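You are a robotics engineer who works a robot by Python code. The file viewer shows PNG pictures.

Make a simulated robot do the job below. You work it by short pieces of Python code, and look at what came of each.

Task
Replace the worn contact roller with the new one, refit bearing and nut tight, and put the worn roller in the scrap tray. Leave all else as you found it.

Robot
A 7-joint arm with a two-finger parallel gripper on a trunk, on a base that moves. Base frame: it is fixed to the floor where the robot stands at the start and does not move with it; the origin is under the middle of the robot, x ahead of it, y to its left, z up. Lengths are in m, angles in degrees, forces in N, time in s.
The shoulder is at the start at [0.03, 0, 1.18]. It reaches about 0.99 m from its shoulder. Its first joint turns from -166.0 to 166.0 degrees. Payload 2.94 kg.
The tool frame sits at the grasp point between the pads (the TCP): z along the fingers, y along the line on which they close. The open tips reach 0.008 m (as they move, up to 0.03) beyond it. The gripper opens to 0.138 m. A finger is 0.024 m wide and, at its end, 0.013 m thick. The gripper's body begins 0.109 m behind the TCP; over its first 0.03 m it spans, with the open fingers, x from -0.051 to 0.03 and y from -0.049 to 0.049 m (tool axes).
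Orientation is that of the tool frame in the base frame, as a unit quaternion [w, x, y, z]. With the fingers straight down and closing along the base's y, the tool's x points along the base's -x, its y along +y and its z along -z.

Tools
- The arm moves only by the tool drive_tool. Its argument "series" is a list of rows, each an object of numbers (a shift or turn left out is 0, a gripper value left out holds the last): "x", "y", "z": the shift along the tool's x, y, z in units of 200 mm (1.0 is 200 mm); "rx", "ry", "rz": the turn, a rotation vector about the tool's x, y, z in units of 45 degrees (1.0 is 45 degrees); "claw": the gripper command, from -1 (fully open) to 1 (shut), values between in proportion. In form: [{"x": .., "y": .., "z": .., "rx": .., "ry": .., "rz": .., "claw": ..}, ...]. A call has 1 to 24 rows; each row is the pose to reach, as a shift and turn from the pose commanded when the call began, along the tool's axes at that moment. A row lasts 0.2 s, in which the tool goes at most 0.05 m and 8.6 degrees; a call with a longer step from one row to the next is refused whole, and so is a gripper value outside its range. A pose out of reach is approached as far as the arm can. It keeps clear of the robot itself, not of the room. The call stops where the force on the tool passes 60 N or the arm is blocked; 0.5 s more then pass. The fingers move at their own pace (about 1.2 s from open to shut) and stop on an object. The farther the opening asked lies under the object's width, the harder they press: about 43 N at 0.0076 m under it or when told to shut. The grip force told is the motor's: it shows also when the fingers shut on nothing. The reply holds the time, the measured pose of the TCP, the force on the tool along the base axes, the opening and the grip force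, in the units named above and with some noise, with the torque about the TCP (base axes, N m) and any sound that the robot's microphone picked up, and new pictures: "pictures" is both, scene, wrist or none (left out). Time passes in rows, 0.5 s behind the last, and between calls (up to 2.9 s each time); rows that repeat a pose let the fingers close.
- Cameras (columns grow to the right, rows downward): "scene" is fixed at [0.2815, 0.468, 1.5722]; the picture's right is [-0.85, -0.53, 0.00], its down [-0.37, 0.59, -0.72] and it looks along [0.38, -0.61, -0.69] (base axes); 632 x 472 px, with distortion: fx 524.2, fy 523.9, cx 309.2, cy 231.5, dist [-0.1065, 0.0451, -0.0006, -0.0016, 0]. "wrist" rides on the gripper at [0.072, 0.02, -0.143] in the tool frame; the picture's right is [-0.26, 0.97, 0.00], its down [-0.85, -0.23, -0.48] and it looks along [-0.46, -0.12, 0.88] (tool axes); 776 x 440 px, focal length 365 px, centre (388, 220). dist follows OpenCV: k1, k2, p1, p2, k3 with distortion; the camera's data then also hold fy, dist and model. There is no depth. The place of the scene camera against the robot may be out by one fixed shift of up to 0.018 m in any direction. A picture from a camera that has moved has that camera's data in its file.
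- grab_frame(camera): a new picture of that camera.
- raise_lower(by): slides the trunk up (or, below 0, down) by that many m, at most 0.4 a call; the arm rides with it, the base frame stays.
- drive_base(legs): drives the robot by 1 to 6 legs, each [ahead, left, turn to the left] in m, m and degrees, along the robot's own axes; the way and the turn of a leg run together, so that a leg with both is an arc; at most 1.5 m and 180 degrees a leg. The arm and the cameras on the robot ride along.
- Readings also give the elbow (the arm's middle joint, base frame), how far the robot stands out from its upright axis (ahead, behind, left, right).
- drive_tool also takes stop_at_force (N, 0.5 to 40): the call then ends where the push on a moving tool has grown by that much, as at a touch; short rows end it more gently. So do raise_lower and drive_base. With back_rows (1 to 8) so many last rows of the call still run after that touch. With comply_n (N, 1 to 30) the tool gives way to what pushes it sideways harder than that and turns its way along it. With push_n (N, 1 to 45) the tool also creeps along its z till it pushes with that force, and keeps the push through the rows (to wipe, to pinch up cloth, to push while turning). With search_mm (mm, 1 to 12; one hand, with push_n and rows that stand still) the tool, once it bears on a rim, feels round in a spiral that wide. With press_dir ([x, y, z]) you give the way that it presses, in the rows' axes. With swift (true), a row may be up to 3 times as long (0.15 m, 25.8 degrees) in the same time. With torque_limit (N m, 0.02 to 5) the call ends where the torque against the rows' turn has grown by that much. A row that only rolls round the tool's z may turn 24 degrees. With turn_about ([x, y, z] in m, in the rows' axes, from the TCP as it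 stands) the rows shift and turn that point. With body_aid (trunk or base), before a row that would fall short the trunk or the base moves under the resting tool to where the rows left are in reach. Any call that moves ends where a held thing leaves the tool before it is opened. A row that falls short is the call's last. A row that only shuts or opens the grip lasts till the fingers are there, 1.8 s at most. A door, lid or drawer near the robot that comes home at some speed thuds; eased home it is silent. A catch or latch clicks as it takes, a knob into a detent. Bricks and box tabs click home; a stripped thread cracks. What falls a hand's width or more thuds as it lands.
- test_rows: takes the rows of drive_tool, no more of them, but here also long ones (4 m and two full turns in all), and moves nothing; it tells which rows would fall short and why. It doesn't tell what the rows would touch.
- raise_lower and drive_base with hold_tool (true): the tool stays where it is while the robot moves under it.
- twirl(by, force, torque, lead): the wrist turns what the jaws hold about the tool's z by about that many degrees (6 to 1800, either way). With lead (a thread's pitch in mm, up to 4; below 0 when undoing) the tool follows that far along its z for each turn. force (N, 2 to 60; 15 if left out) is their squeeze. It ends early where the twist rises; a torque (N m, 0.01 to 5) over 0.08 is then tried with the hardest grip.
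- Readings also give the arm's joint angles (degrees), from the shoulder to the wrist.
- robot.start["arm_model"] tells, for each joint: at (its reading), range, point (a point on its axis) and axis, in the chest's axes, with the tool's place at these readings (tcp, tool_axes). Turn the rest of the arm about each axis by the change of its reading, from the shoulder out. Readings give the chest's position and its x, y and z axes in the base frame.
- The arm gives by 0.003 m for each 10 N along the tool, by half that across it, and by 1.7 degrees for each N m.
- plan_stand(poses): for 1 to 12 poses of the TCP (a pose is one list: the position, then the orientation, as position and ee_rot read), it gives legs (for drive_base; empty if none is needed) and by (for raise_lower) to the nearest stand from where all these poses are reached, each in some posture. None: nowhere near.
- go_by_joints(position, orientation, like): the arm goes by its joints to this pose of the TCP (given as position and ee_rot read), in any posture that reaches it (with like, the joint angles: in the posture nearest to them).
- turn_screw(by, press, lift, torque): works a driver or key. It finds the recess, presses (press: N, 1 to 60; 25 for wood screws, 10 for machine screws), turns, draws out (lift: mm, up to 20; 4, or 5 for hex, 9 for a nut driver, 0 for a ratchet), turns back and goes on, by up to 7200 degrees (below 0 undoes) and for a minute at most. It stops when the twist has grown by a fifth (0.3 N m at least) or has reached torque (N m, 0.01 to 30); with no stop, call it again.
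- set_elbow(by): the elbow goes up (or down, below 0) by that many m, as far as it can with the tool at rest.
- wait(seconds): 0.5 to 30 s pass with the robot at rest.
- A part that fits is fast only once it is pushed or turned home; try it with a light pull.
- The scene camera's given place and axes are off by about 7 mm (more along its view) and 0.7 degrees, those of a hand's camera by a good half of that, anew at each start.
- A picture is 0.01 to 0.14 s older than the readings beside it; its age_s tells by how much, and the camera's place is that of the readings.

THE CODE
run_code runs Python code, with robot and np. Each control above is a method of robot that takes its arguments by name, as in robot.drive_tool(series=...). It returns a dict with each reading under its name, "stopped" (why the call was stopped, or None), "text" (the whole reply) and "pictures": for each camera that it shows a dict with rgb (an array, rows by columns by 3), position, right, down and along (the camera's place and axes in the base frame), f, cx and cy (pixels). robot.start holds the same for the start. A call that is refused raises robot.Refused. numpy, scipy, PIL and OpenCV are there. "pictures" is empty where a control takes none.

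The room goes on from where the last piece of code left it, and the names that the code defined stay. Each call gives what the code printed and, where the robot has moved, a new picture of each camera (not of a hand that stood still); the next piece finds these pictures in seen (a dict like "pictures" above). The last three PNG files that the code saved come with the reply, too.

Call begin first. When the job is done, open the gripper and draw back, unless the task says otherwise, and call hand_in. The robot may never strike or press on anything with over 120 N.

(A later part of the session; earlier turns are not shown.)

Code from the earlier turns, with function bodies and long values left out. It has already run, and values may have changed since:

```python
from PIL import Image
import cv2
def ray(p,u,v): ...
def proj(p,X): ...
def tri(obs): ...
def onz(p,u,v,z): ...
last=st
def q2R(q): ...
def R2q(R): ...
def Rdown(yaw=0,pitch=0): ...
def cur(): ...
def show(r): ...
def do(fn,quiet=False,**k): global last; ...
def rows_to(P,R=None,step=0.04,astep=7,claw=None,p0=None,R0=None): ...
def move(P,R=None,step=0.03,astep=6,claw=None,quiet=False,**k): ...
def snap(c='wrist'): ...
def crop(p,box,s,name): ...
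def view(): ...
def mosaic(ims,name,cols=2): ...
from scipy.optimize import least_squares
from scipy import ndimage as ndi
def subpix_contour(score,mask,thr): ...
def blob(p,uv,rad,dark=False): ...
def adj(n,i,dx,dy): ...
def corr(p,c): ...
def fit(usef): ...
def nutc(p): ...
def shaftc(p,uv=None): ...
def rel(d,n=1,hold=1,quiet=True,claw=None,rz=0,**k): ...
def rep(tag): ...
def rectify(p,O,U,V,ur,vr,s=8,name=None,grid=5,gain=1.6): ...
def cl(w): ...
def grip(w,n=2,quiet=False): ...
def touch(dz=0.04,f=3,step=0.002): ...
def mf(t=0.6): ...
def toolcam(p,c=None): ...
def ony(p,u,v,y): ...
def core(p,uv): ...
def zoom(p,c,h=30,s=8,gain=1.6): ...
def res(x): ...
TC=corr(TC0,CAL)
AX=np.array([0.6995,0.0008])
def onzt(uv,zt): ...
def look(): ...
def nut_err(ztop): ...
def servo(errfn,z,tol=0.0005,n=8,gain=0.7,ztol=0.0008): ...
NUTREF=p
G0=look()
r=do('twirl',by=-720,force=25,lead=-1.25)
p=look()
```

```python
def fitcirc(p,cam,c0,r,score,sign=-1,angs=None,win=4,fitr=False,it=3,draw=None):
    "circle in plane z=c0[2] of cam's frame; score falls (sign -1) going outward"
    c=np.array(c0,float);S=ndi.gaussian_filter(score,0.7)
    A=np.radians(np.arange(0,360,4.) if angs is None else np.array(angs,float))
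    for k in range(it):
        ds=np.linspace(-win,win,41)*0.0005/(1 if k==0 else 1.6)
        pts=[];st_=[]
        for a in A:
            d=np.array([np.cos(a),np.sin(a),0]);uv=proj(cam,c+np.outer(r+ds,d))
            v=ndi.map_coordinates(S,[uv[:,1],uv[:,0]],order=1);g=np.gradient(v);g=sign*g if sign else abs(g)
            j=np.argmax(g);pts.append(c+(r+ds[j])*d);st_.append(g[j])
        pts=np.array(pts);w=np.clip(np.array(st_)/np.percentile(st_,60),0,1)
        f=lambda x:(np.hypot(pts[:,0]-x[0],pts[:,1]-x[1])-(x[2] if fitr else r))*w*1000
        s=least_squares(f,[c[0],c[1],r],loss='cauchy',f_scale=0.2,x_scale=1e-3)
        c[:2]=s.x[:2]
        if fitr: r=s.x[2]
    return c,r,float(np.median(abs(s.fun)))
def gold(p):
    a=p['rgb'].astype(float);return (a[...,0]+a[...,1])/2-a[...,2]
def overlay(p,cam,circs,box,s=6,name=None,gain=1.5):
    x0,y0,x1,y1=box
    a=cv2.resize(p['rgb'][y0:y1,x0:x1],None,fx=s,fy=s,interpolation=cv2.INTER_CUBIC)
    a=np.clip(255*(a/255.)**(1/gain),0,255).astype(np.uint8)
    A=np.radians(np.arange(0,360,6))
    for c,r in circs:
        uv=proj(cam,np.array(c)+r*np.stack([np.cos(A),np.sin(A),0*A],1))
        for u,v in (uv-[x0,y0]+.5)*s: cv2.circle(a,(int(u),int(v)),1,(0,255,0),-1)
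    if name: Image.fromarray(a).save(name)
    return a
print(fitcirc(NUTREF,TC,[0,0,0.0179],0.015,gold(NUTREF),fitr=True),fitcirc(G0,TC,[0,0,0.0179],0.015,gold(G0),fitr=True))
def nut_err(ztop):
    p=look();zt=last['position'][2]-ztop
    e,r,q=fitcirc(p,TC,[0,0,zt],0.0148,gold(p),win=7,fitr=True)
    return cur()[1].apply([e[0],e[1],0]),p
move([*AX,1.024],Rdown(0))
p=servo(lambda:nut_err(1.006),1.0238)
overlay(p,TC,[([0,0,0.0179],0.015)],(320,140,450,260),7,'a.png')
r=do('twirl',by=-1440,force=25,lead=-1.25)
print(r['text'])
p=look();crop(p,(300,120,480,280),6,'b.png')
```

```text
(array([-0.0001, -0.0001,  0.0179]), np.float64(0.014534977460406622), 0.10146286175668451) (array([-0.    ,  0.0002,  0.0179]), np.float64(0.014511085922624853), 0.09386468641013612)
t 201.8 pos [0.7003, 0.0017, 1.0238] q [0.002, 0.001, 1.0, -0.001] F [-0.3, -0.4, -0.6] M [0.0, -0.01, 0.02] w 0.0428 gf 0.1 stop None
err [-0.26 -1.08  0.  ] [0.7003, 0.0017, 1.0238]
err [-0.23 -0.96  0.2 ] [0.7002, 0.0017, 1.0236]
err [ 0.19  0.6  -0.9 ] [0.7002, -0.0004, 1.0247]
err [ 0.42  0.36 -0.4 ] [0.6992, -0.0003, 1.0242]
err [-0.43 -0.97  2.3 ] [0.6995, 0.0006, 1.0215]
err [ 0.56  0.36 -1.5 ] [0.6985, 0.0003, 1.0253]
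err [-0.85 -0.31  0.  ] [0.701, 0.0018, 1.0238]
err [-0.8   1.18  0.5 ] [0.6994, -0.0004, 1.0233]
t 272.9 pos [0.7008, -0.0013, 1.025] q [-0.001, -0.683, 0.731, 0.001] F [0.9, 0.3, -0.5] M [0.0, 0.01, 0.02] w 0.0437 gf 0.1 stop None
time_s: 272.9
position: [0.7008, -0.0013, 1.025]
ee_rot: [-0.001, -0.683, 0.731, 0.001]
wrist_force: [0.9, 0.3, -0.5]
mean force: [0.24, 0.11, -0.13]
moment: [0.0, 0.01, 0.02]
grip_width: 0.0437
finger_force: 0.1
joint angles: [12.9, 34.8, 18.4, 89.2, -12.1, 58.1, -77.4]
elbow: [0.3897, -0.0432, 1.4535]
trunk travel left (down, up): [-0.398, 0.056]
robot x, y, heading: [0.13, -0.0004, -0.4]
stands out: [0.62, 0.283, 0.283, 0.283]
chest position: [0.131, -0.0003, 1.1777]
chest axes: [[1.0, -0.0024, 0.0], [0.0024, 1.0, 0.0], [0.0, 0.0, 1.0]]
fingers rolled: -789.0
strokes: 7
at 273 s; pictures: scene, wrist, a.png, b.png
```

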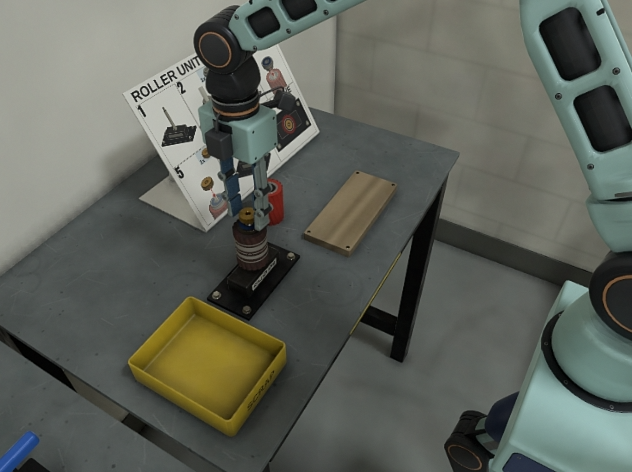

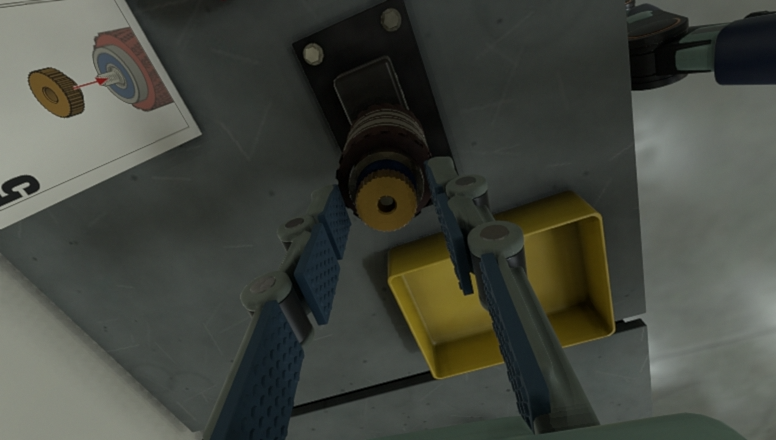

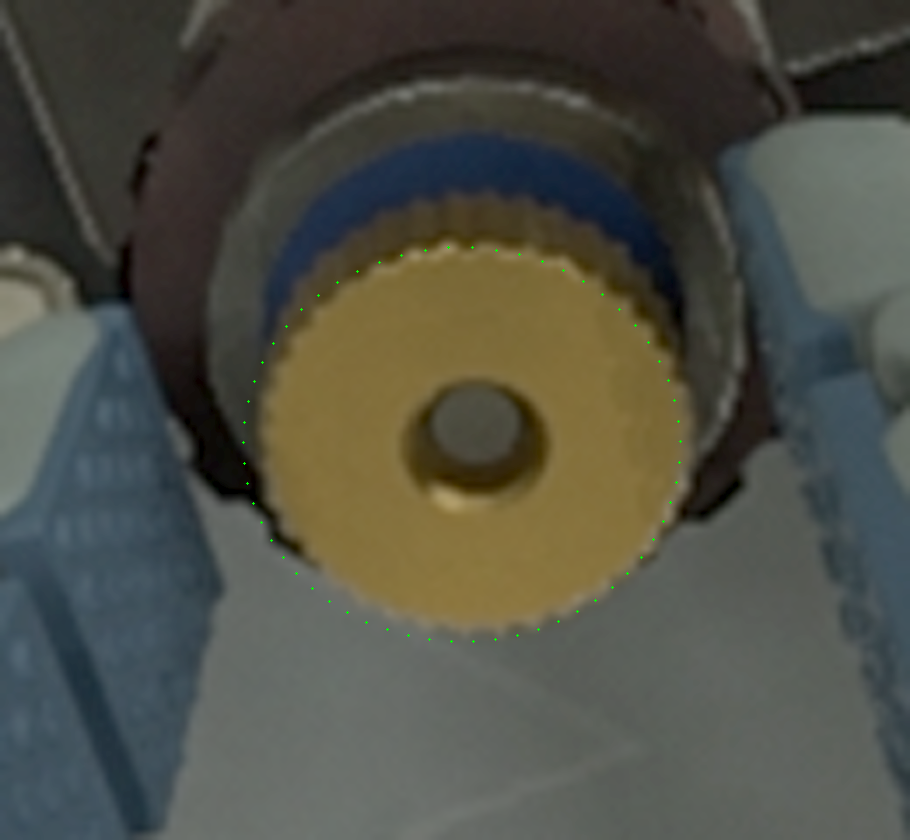

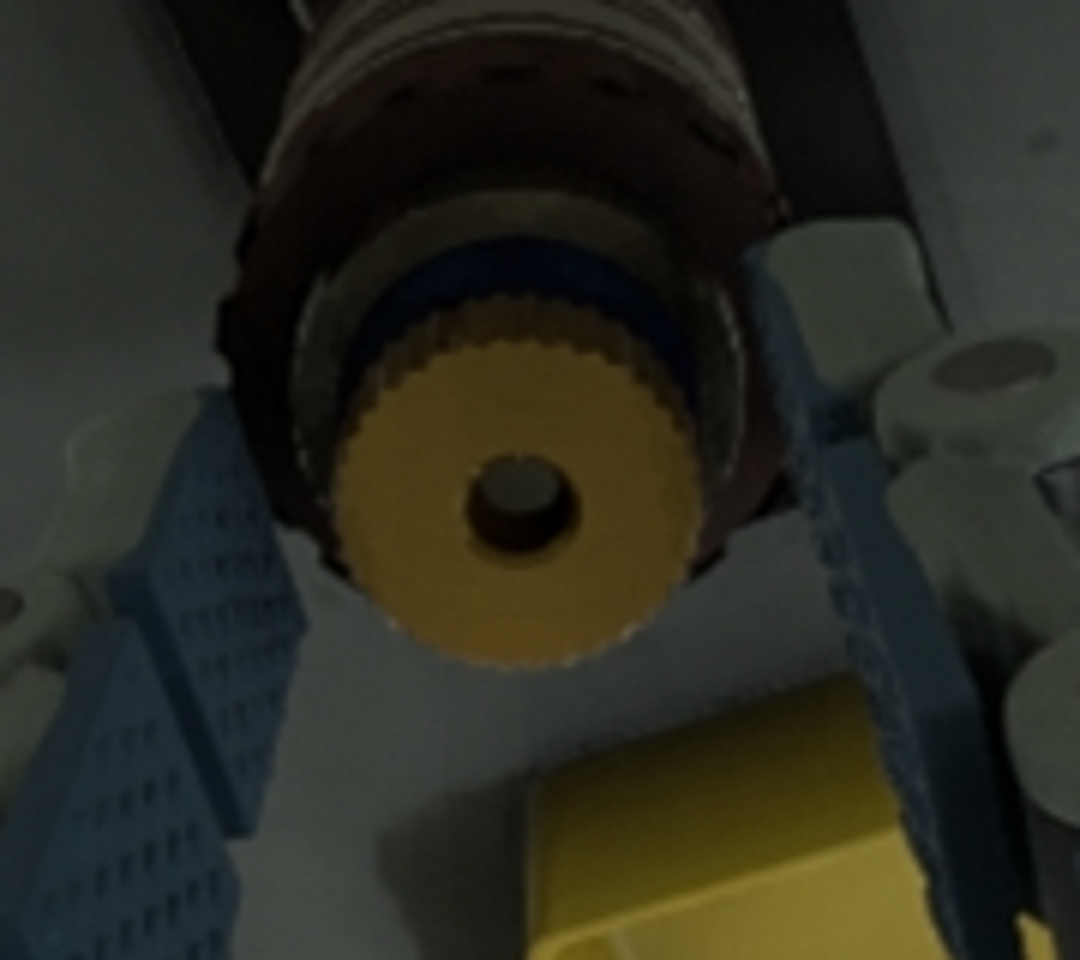

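```python
print({k:v for k,v in r.items() if k not in('text','pictures')})
def blue(p):
    a=p['rgb'].astype(float);return a[...,2]-(a[...,0]+a[...,1])/2
def nut_height(p):
    zt=p['tool'][0][2]
    c1,r1,q1=fitcirc(p,TC,[0,0,zt-0.9875],0.0158,blue(p),angs=np.arange(-60,90,3),win=6)
    c2,r2,q2=fitcirc(p,TC,[0,0,0.0179],0.01452,gold(p),win=6)
    o=TC['position'];d=c2-o;u=d[:2]/np.linalg.norm(d[:2]);s=((c1[:2]-o[:2])@u)/np.linalg.norm(d[:2])
    return (c1[2]-(o[2]+s*d[2]))*1000,c1*1000,c2*1000,q1,q2
for q in (NUTREF,G0,p): print(nut_height(q))
```

```text
{'stopped': None, 'time_s': 272.9, 'position': [0.7008, -0.0013, 1.025], 'ee_rot': [-0.001, -0.683, 0.731, 0.001], 'wrist_force': [0.9, 0.3, -0.5], 'mean force': [0.24, 0.11, -0.13], 'moment': [0.0, 0.01, 0.02], 'grip_width': 0.0437, 'finger_force': 0.1, 'joint angles': [12.9, 34.8, 18.4, 89.2, -12.1, 58.1, -77.4], 'elbow': [0.3897, -0.0432, 1.4535], 'trunk travel left (down, up)': [-0.398, 0.056], 'robot x, y, heading': [0.13, -0.0004, -0.4], 'stands out': [0.62, 0.283, 0.283, 0.283], 'chest position': [0.131, -0.0003, 1.1777], 'chest axes': [[1.0, -0.0024, 0.0], [0.0024, 1.0, 0.0], [0.0, 0.0, 1.0]], 'fingers rolled': -789.0, 'strokes': 7}
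(np.float64(15.670874088188096), array([-0.2168, -0.294 , 33.9   ]), array([-0.1062, -0.0978, 17.9   ]), 0.05906223192413321, 0.09386603083249154)
(np.float64(15.478716831199863), array([-0.1857,  0.0883, 33.8   ]), array([-0.0086,  0.2127, 17.9   ]), 0.09354063992425901, 0.0938508783142285)
(np.float64(20.072774380183176), array([ 0.1196,  0.2458, 37.5   ]), array([-0.1031,  0.1909, 17.9   ]), 0.09008042779710643, 0.10026752930693186)
at 273 s; pictures: none, as the robot has not moved
```

```python
move([*AX,1.026],Rdown(0))
p=servo(lambda:nut_err(1.008),1.0258,tol=0.0008,ztol=0.001,gain=0.5)
r=do('twirl',by=-720,force=25,lead=-1.1)
print(r['text'])
p=look();crop(p,(300,120,480,280),6,'b.png');print(nut_height(p))
```

```text
t 276.3 pos [0.6975, 0.002, 1.0257] q [-0.001, -0.002, 1.0, 0.002] F [1.2, -0.4, 0.3] M [0.01, -0.03, 0.01] w 0.0437 gf 0.1 stop None
err [-1.08 -0.95  0.1 ] [0.6975, 0.002, 1.0257]
err [ 0.02 -0.32 -0.7 ] [0.6968, 0.0013, 1.0265]
t 304.8 pos [0.7006, -0.0006, 1.0325] q [0.004, 0.991, 0.131, 0.004] F [0.2, 0.2, -1.1] M [0.03, -0.01, 0.0] w 0.0296 gf 43.0 stop it has come off its thread and is still held
time_s: 304.8
position: [0.7006, -0.0006, 1.0325]
ee_rot: [0.004, 0.991, 0.131, 0.004]
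wrist_force: [0.2, 0.2, -1.1]
moment: [0.03, -0.01, 0.0]
grip_width: 0.0296
finger_force: 43.0
joint angles: [31.5, 41.5, 47.7, 89.3, -33.6, 63.9, -171.0]
elbow: [0.3926, -0.114, 1.4315]
trunk travel left (down, up): [-0.398, 0.056]
robot x, y, heading: [0.13, -0.0004, -0.4]
stands out: [0.667, 0.283, 0.283, 0.283]
chest position: [0.1303, 0.0003, 1.1772]
chest axes: [[1.0, -0.0024, -0.0001], [0.0024, 1.0, 0.0], [0.0001, 0.0, 1.0]]
fingers rolled: -371.0
strokes: 4
stopped: it has come off its thread and is still held
(np.float64(27.386177802280308), array([-0.11  , -0.5731, 45.    ]), array([-0.4541,  0.1439, 17.9   ]), 0.09517532617676655, 0.17721063733740328)
at 305 s; pictures: scene, wrist, b.png
```

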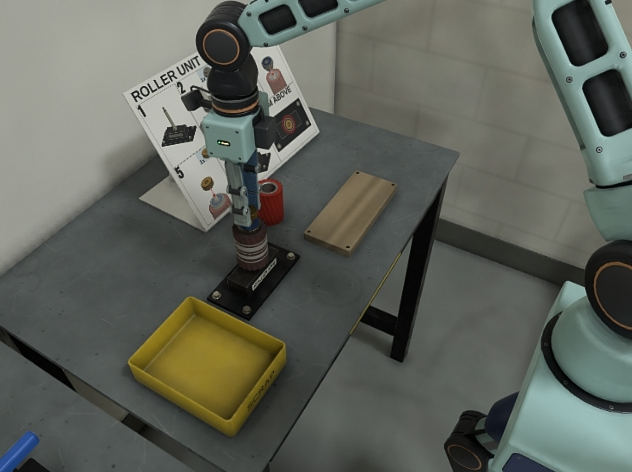

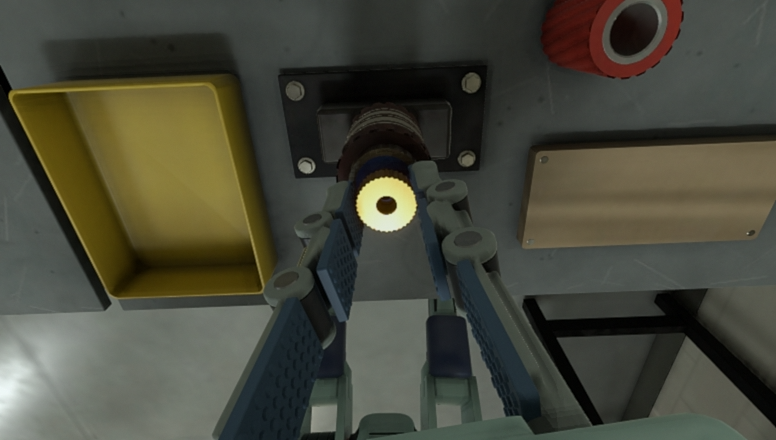

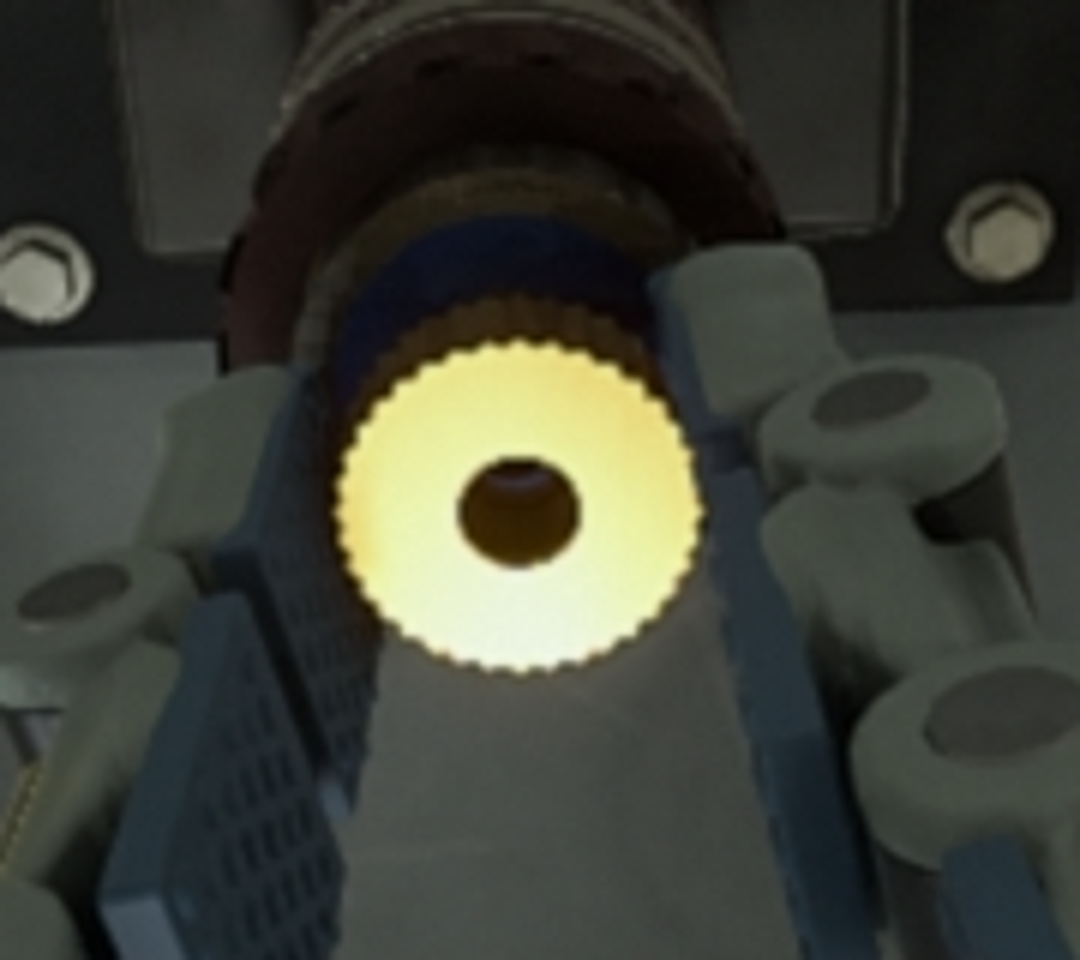

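```python
r=rel([0,0,0.025],10,hold=0,stop_at_force=8,quiet=False)
if not r['stopped']:
    rel([0,0,0.02],2)
    do('drive_tool',series=[dict(rz=15*i/45) for i in range(1,14)])
    move([0.65,-0.19,1.075],Rdown(0))
    move([0.64,-0.19,0.925],Rdown(0))
    p=look();crop(p,(300,120,480,280),6,'b.png')
    print(fitcirc(p,TC,[0,0,0.0179],0.01452,gold(p),win=6,fitr=True))
```

```text
t 307.2 pos [0.7, -0.0001, 1.0574] q [0.004, 0.991, 0.131, 0.004] F [-0.9, -0.1, -0.4] M [0.0, -0.01, 0.02] w 0.0296 gf 42.9 stop None
t 311.1 pos [0.7003, 0.002, 1.0774] q [0.003, 0.0, 1.0, -0.005] F [0.1, 0.2, -1.0] M [-0.01, 0.01, -0.06] w 0.0296 gf 43.1 stop None
t 313.2 pos [0.6508, -0.1915, 1.0728] q [0.0, -0.002, 1.0, -0.001] F [-0.3, 0.2, -0.6] M [0.03, -0.01, 0.02] w 0.0296 gf 42.8 stop None
t 314.7 pos [0.6406, -0.1904, 0.9254] q [0.0, 0.003, 1.0, -0.001] F [0.3, 0.1, -0.9] M [-0.01, 0.02, 0.01] w 0.0296 gf 43.0 stop None
(array([0.    , 0.0002, 0.0179]), np.float64(0.01457192247414926), 0.1126902941306551)
at 315 s; pictures: scene, wrist, b.png
```

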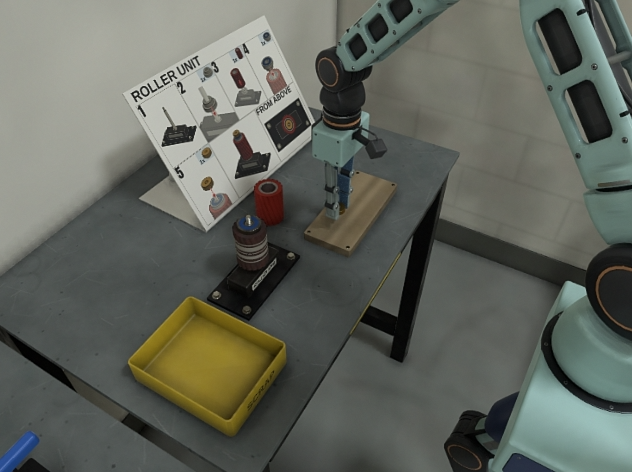

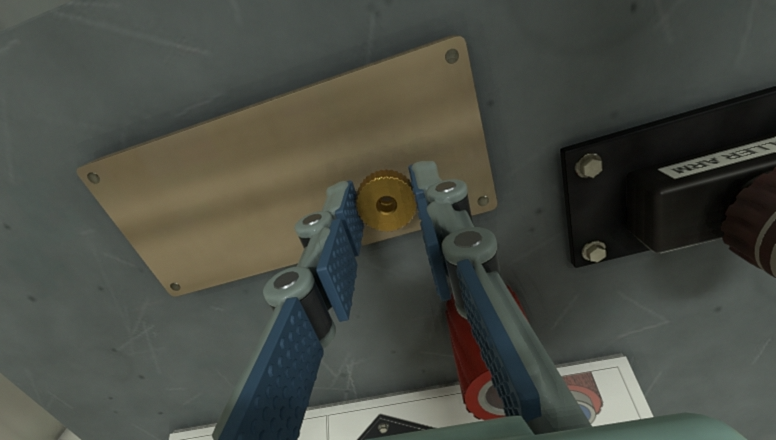

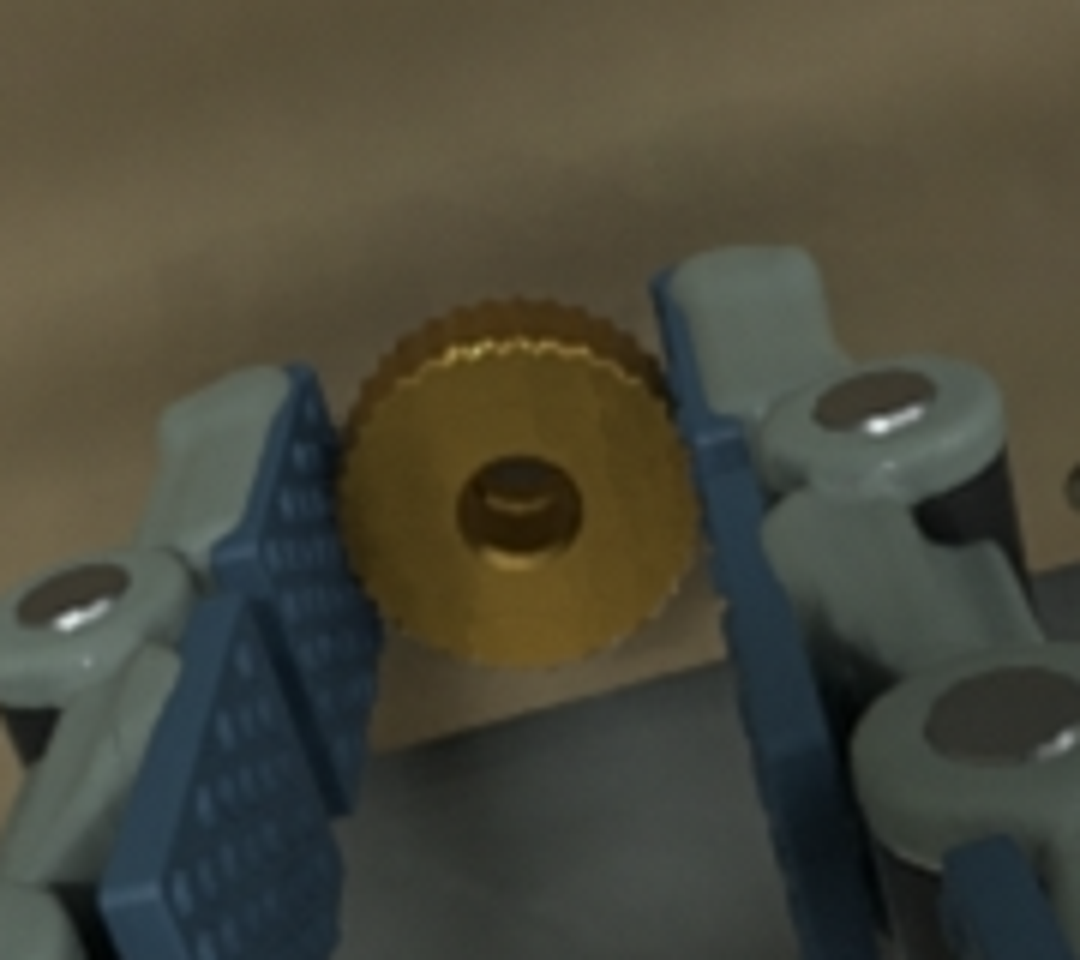

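```python
move([0.637,-0.30,0.915],Rdown(0))
r=touch(0.022,3,0.001);print(mf());NUTPARK=np.array(last['position'])
grip(0.046);p=look();print(fitcirc(p,TC,[0,0,0.0179],0.01452,gold(p),win=6,fitr=True))
rel([0,0,0.03],3);p1=look()
move([0.64,-0.25,1.06],Rdown(0),claw=cl(0.058))
move([*AX,1.05],Rdown(0))
p=look();mosaic([zoom(p1,(385,180),50,7),zoom(p,(385,180),50,7)],'a.png')
```

```text
t 316.2 pos [0.635, -0.299, 0.9171] q [0.003, -0.001, 1.0, 0.003] F [0.1, -0.1, -0.9] M [0.0, 0.01, 0.0] w 0.0296 gf 43.0 stop None
t 320.3 pos [0.636, -0.2999, 0.9009] q [0.003, -0.001, 1.0, 0.003] F [-0.4, 0.2, 0.9] M [0.02, -0.03, 0.03] w 0.0296 gf 42.5 stop stopped in row 18: the force on the tool changed by as much as was asked; the commanded pose now lies on the row's line, as far along as the tool got
[ 0.15 -0.32  0.2 ]
t 321.7 pos [0.636, -0.2999, 0.9008] q [0.003, -0.001, 1.0, 0.003] F [0.5, -0.9, 0.8] M [0.01, 0.01, -0.03] w 0.0458 gf 0.0 stop None
(array([-0.0002,  0.0001,  0.0179]), np.float64(0.01448076882324272), 0.09391091772490301)
t 324.5 pos [0.6412, -0.25, 1.0596] q [-0.002, -0.002, 1.0, 0.003] F [-0.4, -0.3, 0.2] M [-0.01, -0.01, -0.02] w 0.058 gf 0.1 stop None
t 326.8 pos [0.7014, 0.0002, 1.0463] q [-0.001, 0.001, 1.0, -0.002] F [-0.6, 0.5, 0.1] M [0.02, 0.0, -0.01] w 0.058 gf 0.0 stop None
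at 327 s; pictures: scene, wrist, a.png
```

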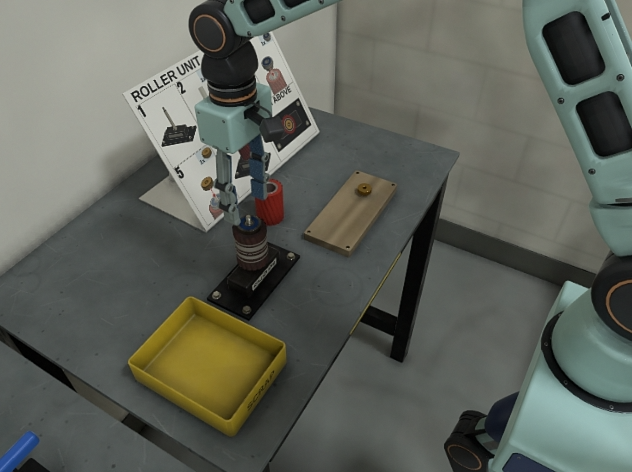

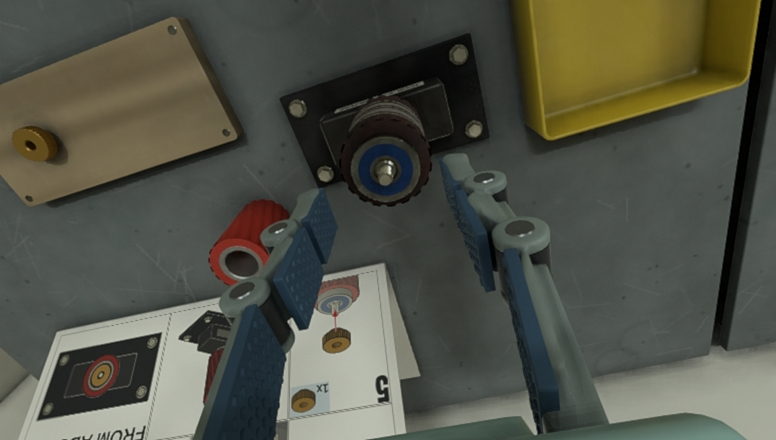

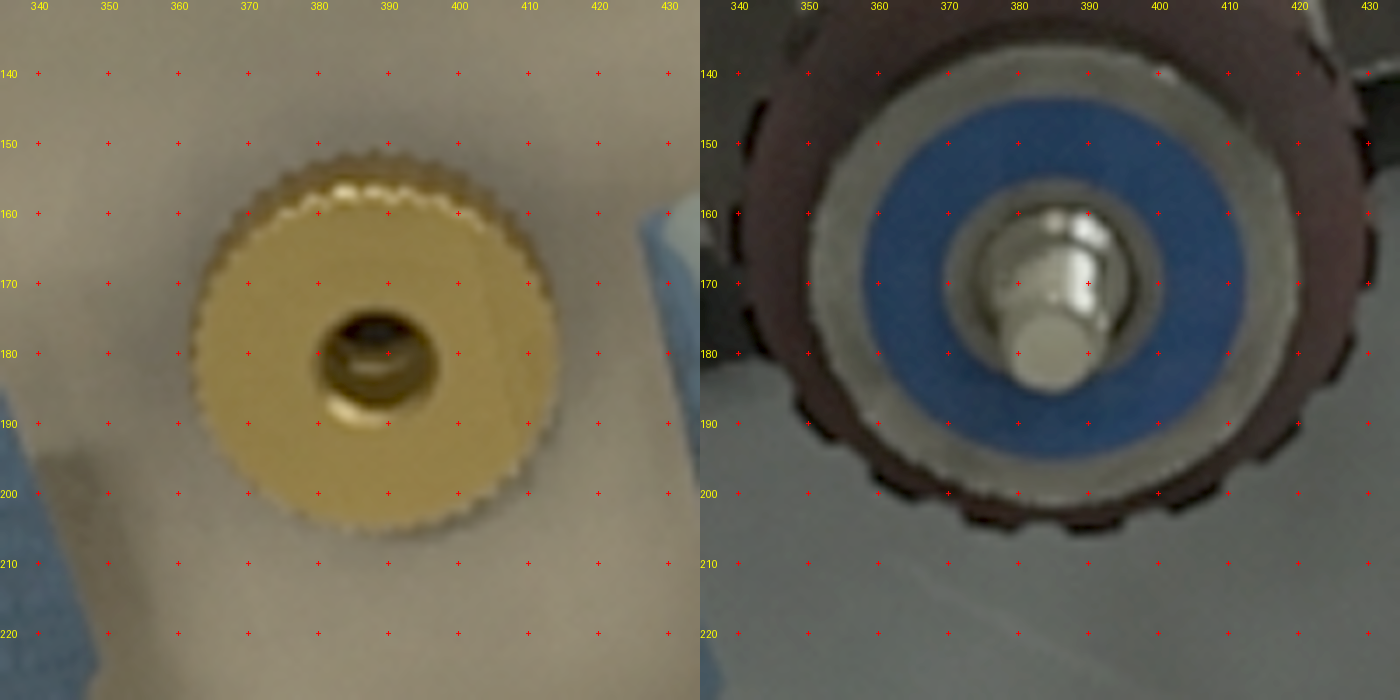

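```python
print(fitcirc(p,TC,[0,0,last['position'][2]-0.9875],0.0158,blue(p),win=7,fitr=True))
def brg_err(ztop):
    p=look();zt=last['position'][2]-ztop
    e,r,q=fitcirc(p,TC,[0,0,zt],0.0158,blue(p),win=8,fitr=True)
    return cur()[1].apply([e[0],e[1],0]),p
grip(0.05)
move([*AX,1.025],Rdown(0))
p=servo(lambda:brg_err(0.9875),1.022,tol=0.001,ztol=0.003,gain=0.6)
r=touch(0.022,3,0.001);print(mf(),brg_err(0.9875)[0]);ZT_ROLLERTOP=last['position'][2]
p=look();crop(p,(300,120,480,280),6,'a.png')
```

```text
(array([0.002 , 0.0002, 0.0588]), np.float64(0.01584466098648813), 0.09283294915131537)
t 327.5 pos [0.7014, 0.0005, 1.0462] q [-0.001, 0.0, 1.0, -0.002] F [-0.2, 0.3, 0.4] M [0.03, 0.0, 0.01] w 0.0503 gf 0.2 stop None
t 328.2 pos [0.6987, 0.0011, 1.0258] q [-0.001, 0.001, 1.0, -0.002] F [0.4, -0.5, 0.1] M [-0.01, -0.04, 0.04] w 0.0498 gf 0.2 stop None
err [ 1.26 -0.49 -3.8 ] [0.6987, 0.0011, 1.0258]
err [ 0.61 -0.5  -2.4 ] [0.6995, 0.0013, 1.0244]
t 333.2 pos [0.7002, 0.0025, 1.0084] q [-0.001, 0.0, 1.0, -0.002] F [0.0, -0.1, 0.0] M [-0.02, -0.01, -0.02] w 0.0498 gf 0.1 stop stopped in row 20: the force on the tool changed by as much as was asked; the commanded pose now lies on the row's line, as far along as the tool got
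[-0.16 -0.15  0.33] [ 0.0001 -0.0024  0.    ]
at 334 s; pictures: scene, wrist, a.png
```

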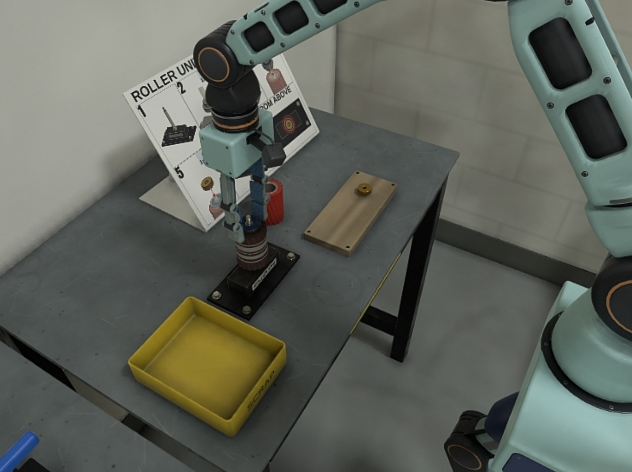

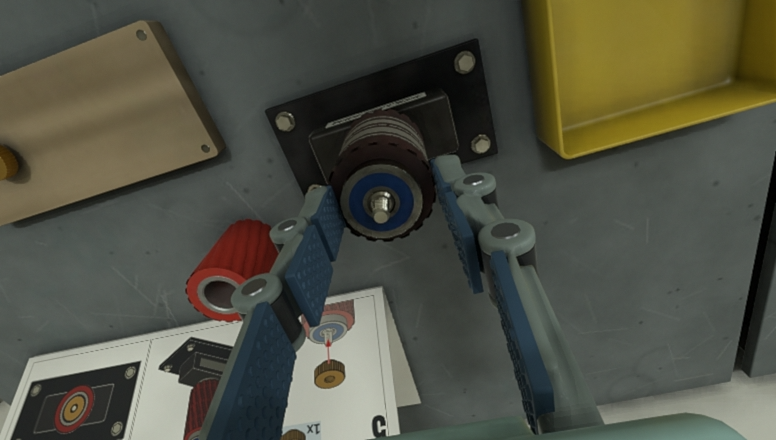

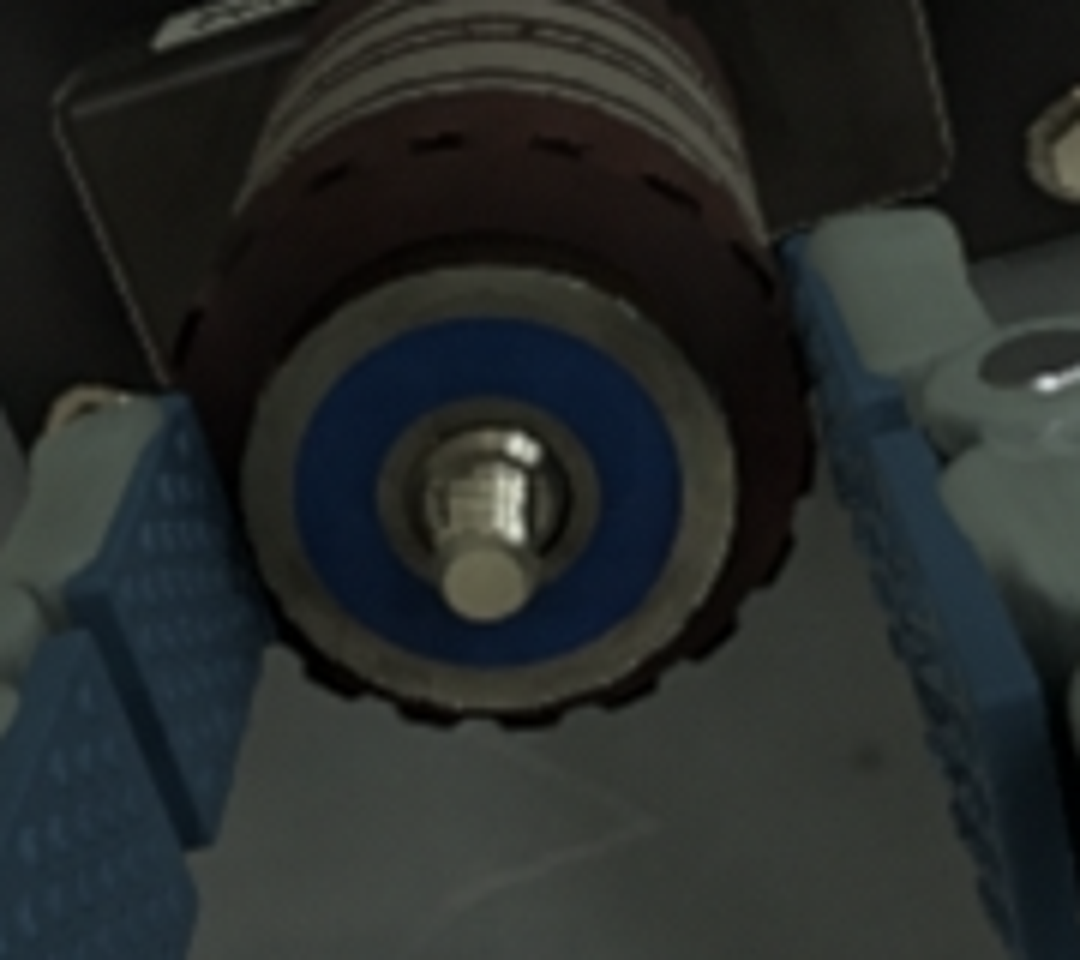

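```python
rel([0,-0.0018,0.0018])
p=servo(lambda:brg_err(0.9875),1.0098,tol=0.0006,ztol=0.0008,gain=0.5,n=14)
grip(0.044,quiet=True);grip(0.033);print(mf());BRG0=look();print(brg_err(0.9875)[0])
r=rel([0,0,0.006],6,hold=0,stop_at_force=10,quiet=False);print(mf())
p=look();mosaic([zoom(BRG0,(385,195),60,6),zoom(p,(385,195),60,6)],'a.png')
```

```text
err [ 0.61  0.75 -0.6 ] [0.6981, -0.0001, 1.0104]
err [-0.12 -0.17  0.4 ] [0.6996, 0.0002, 1.0094]
t 336.5 pos [0.6996, 0.0001, 1.0095] q [-0.001, 0.001, 1.0, -0.002] F [0.0, 1.2, 0.0] M [-0.01, -0.01, -0.02] w 0.04 gf 33.5 stop None
[0.09 0.   0.17]
[-0.0002  0.0001  0.    ]
t 338.8 pos [0.699, 0.0007, 1.0133] q [-0.001, 0.0, 1.0, -0.002] F [0.6, -0.4, -0.7] M [0.01, 0.0, 0.01] w 0.04 gf 32.7 stop None
[ 0.1  -0.2  -1.35]
at 339 s; pictures: scene, wrist, a.png
```

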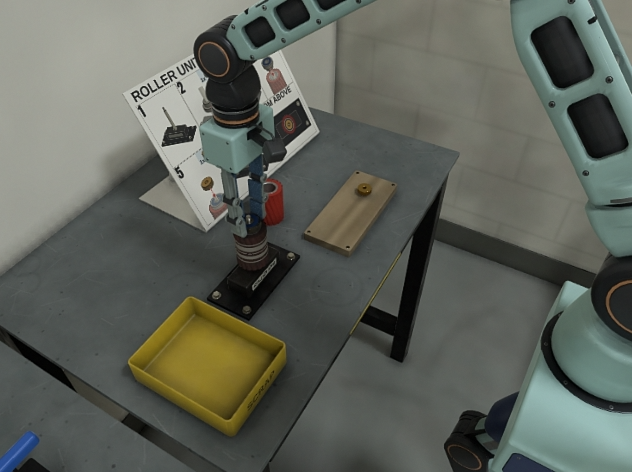

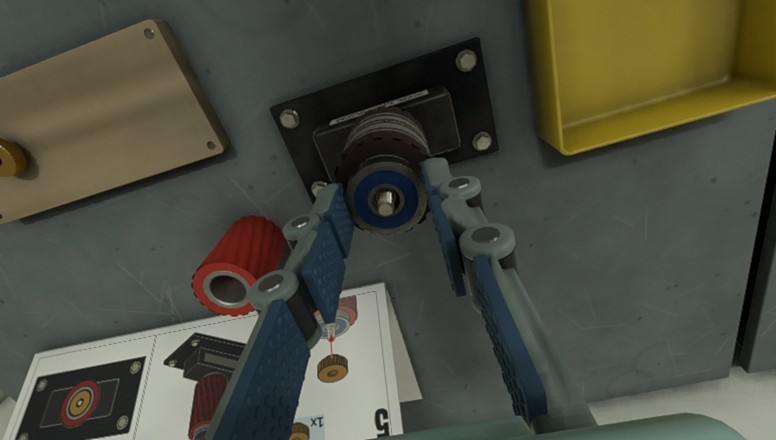

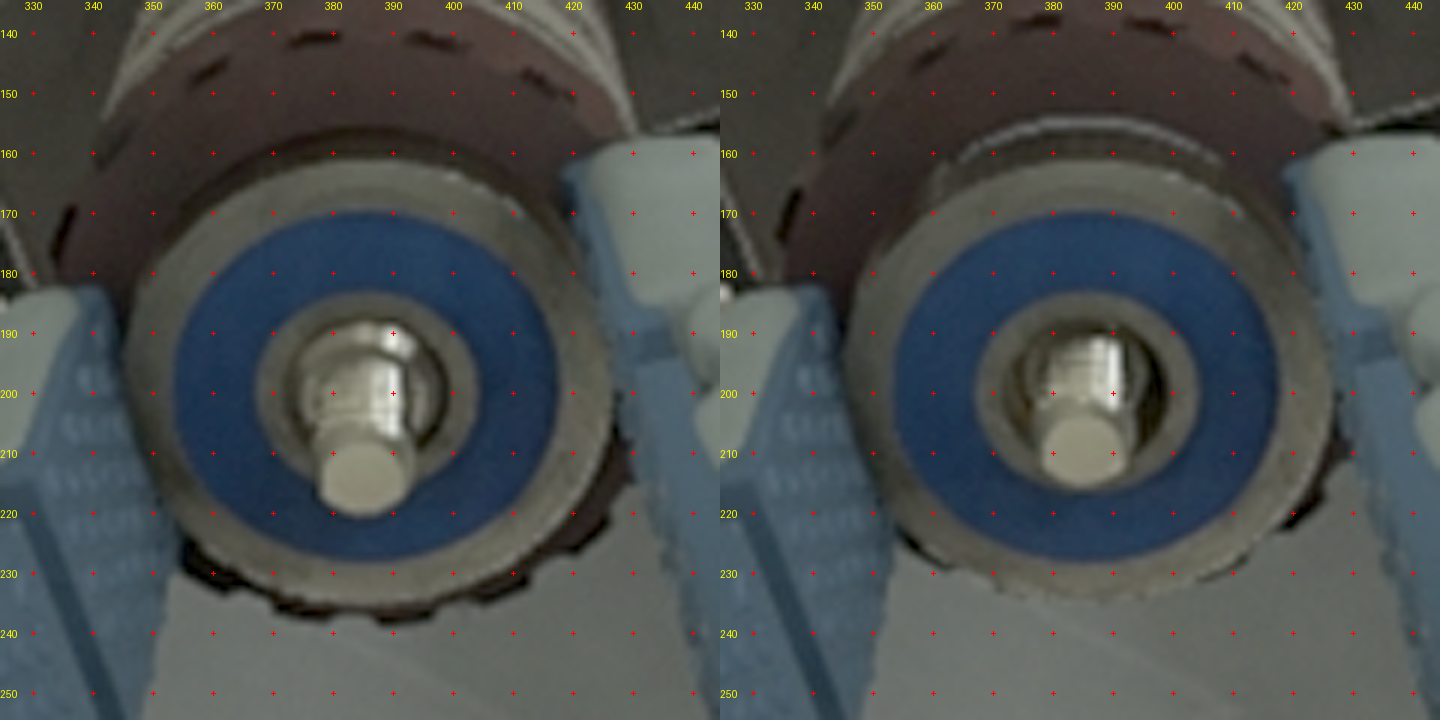

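```python
BREF=[]
for dz in (0.008,0.008,0.008,0.008,0.01):
    r=rel([0,0,dz],5,hold=0,stop_at_force=8,quiet=False);BREF.append(look())
    if r['stopped']: break
mosaic([zoom(p,(385,180),60,4) for p in BREF],'a.png',3)
crop(snap('scene'),(210,160,300,280),8,'b.png')
```

```text
t 340.7 pos [0.701, 0.0003, 1.0241] q [0.0, 0.001, 1.0, -0.003] F [0.8, -1.2, -1.7] M [-0.08, -0.04, -0.02] w 0.04 gf 32.5 stop None
t 342.2 pos [0.6999, 0.0006, 1.0308] q [-0.001, 0.0, 1.0, -0.002] F [-0.6, 0.9, -0.5] M [0.01, 0.03, 0.01] w 0.04 gf 33.2 stop None
t 343.6 pos [0.6989, 0.0002, 1.0396] q [-0.001, 0.001, 1.0, -0.002] F [0.6, 0.1, -1.5] M [0.0, 0.0, 0.0] w 0.04 gf 32.3 stop None
t 344.9 pos [0.6992, -0.0001, 1.0473] q [-0.001, 0.001, 1.0, -0.002] F [0.3, -0.2, -0.7] M [-0.02, 0.01, 0.0] w 0.04 gf 32.6 stop None
t 346.4 pos [0.7001, -0.0004, 1.0579] q [-0.001, 0.0, 1.0, -0.002] F [-0.4, 0.1, -0.8] M [0.0, -0.04, -0.02] w 0.04 gf 33.0 stop None
at 346 s; pictures: scene, wrist, a.png, b.png
```

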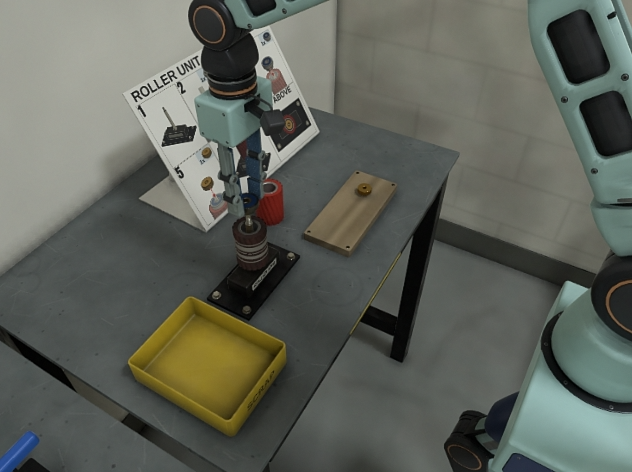

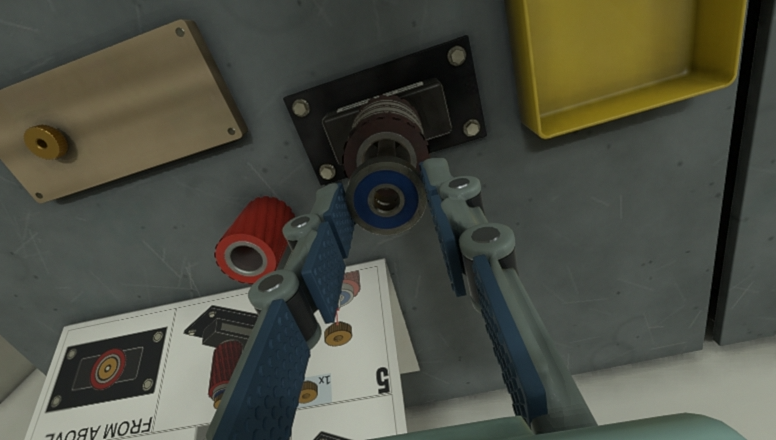

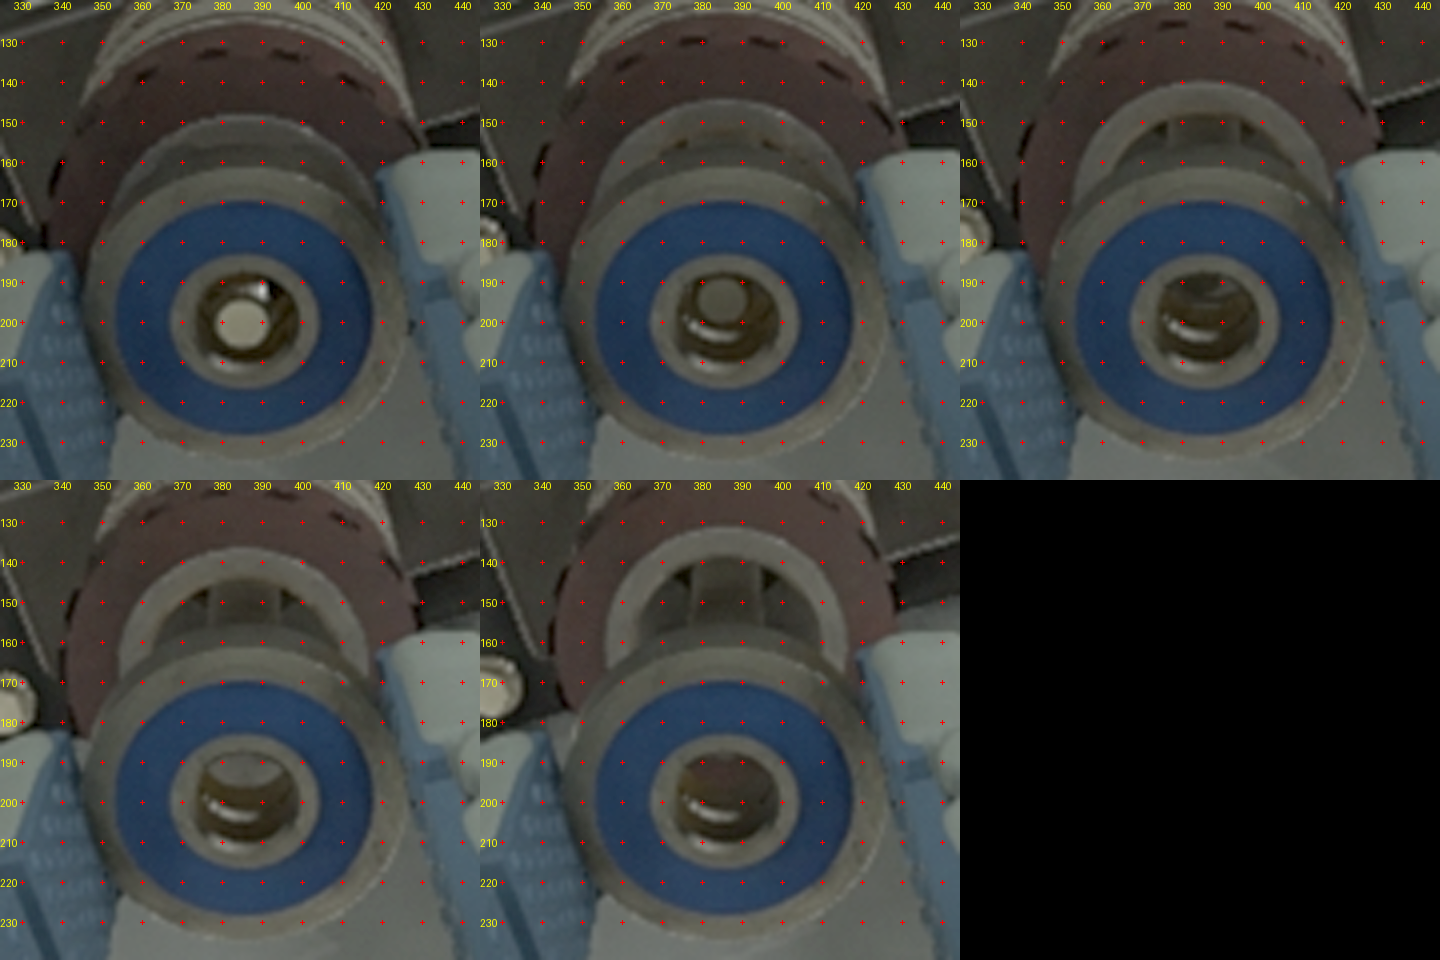

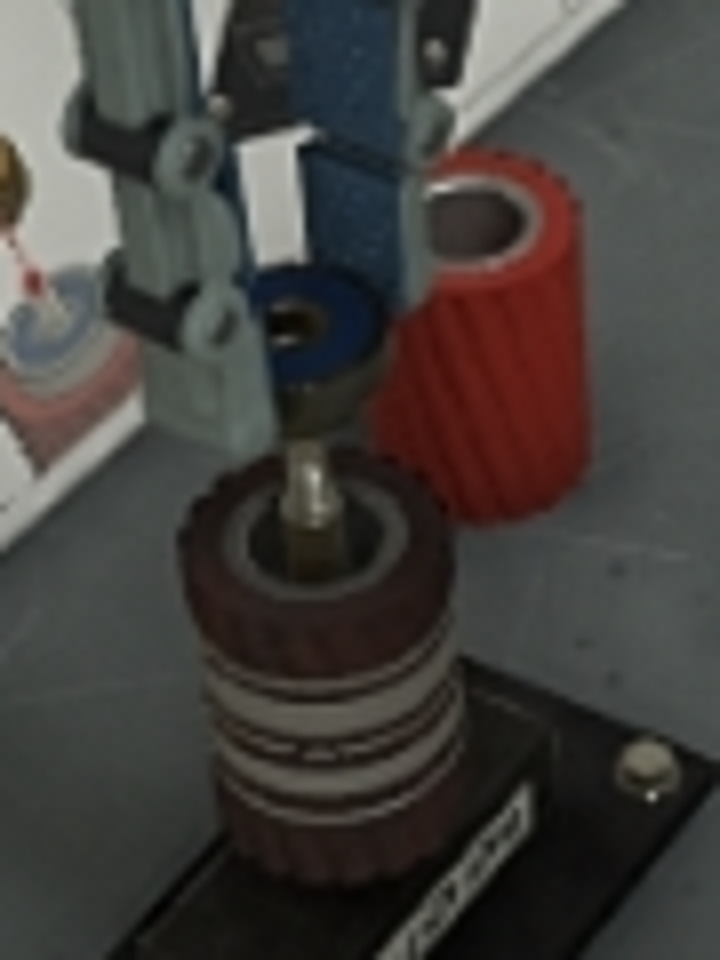

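```python
rel([0,0,0.02],2)
move([0.635,-0.19,1.07],Rdown(0))
move([0.633,-0.20,0.925],Rdown(0))
r=touch(0.03,3,0.00125);print(mf());BRGPARK=np.array(last['position'])
assert r['stopped']
grip(0.056);p=look();print(fitcirc(p,TC,[0,0,0.022],0.0158,blue(p),win=6,fitr=True))
rel([0,0,0.03],3);p1=look()
move([0.64,-0.18,1.06],Rdown(0),claw=cl(0.08))
move([*AX,1.05],Rdown(0))
p=look();mosaic([zoom(p1,(385,180),60,6),zoom(p,(385,170),60,6)],'a.png')
```

```text
t 349.1 pos [0.6361, -0.1901, 1.0702] q [-0.001, 0.0, 1.0, -0.002] F [-0.2, -0.2, -1.2] M [0.02, 0.0, 0.0] w 0.04 gf 32.8 stop None
t 350.6 pos [0.63, -0.1966, 0.9237] q [0.003, 0.0, 1.0, 0.0] F [-0.5, 0.4, -0.7] M [0.0, 0.0, -0.02] w 0.04 gf 32.8 stop None
t 354.2 pos [0.6324, -0.1989, 0.9078] q [0.002, 0.0, 1.0, 0.001] F [-1.2, -0.7, 0.9] M [-0.04, 0.02, 0.01] w 0.04 gf 32.8 stop stopped in row 16: the force on the tool changed by as much as was asked; the commanded pose now lies on the row's line, as far along as the tool got
[-0.24 -0.09  0.55]
t 355.6 pos [0.6338, -0.2, 0.9082] q [0.0, 0.0, 1.0, 0.003] F [-0.1, -0.6, -1.1] M [-0.01, 0.03, 0.01] w 0.0558 gf 0.3 stop None
(array([0.0004, 0.0008, 0.022 ]), np.float64(0.015924210747858974), 0.08311963363978561)
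t 358.5 pos [0.6414, -0.1775, 1.0601] q [0.003, 0.001, 1.0, -0.001] F [-0.1, -0.1, 0.0] M [0.0, 0.01, -0.03] w 0.0795 gf 0.1 stop None
t 360.6 pos [0.7001, 0.0003, 1.0524] q [-0.001, 0.001, 1.0, 0.003] F [0.2, -0.7, 0.2] M [0.03, -0.01, -0.03] w 0.0795 gf 0.1 stop None
at 361 s; pictures: scene, wrist, a.png
```

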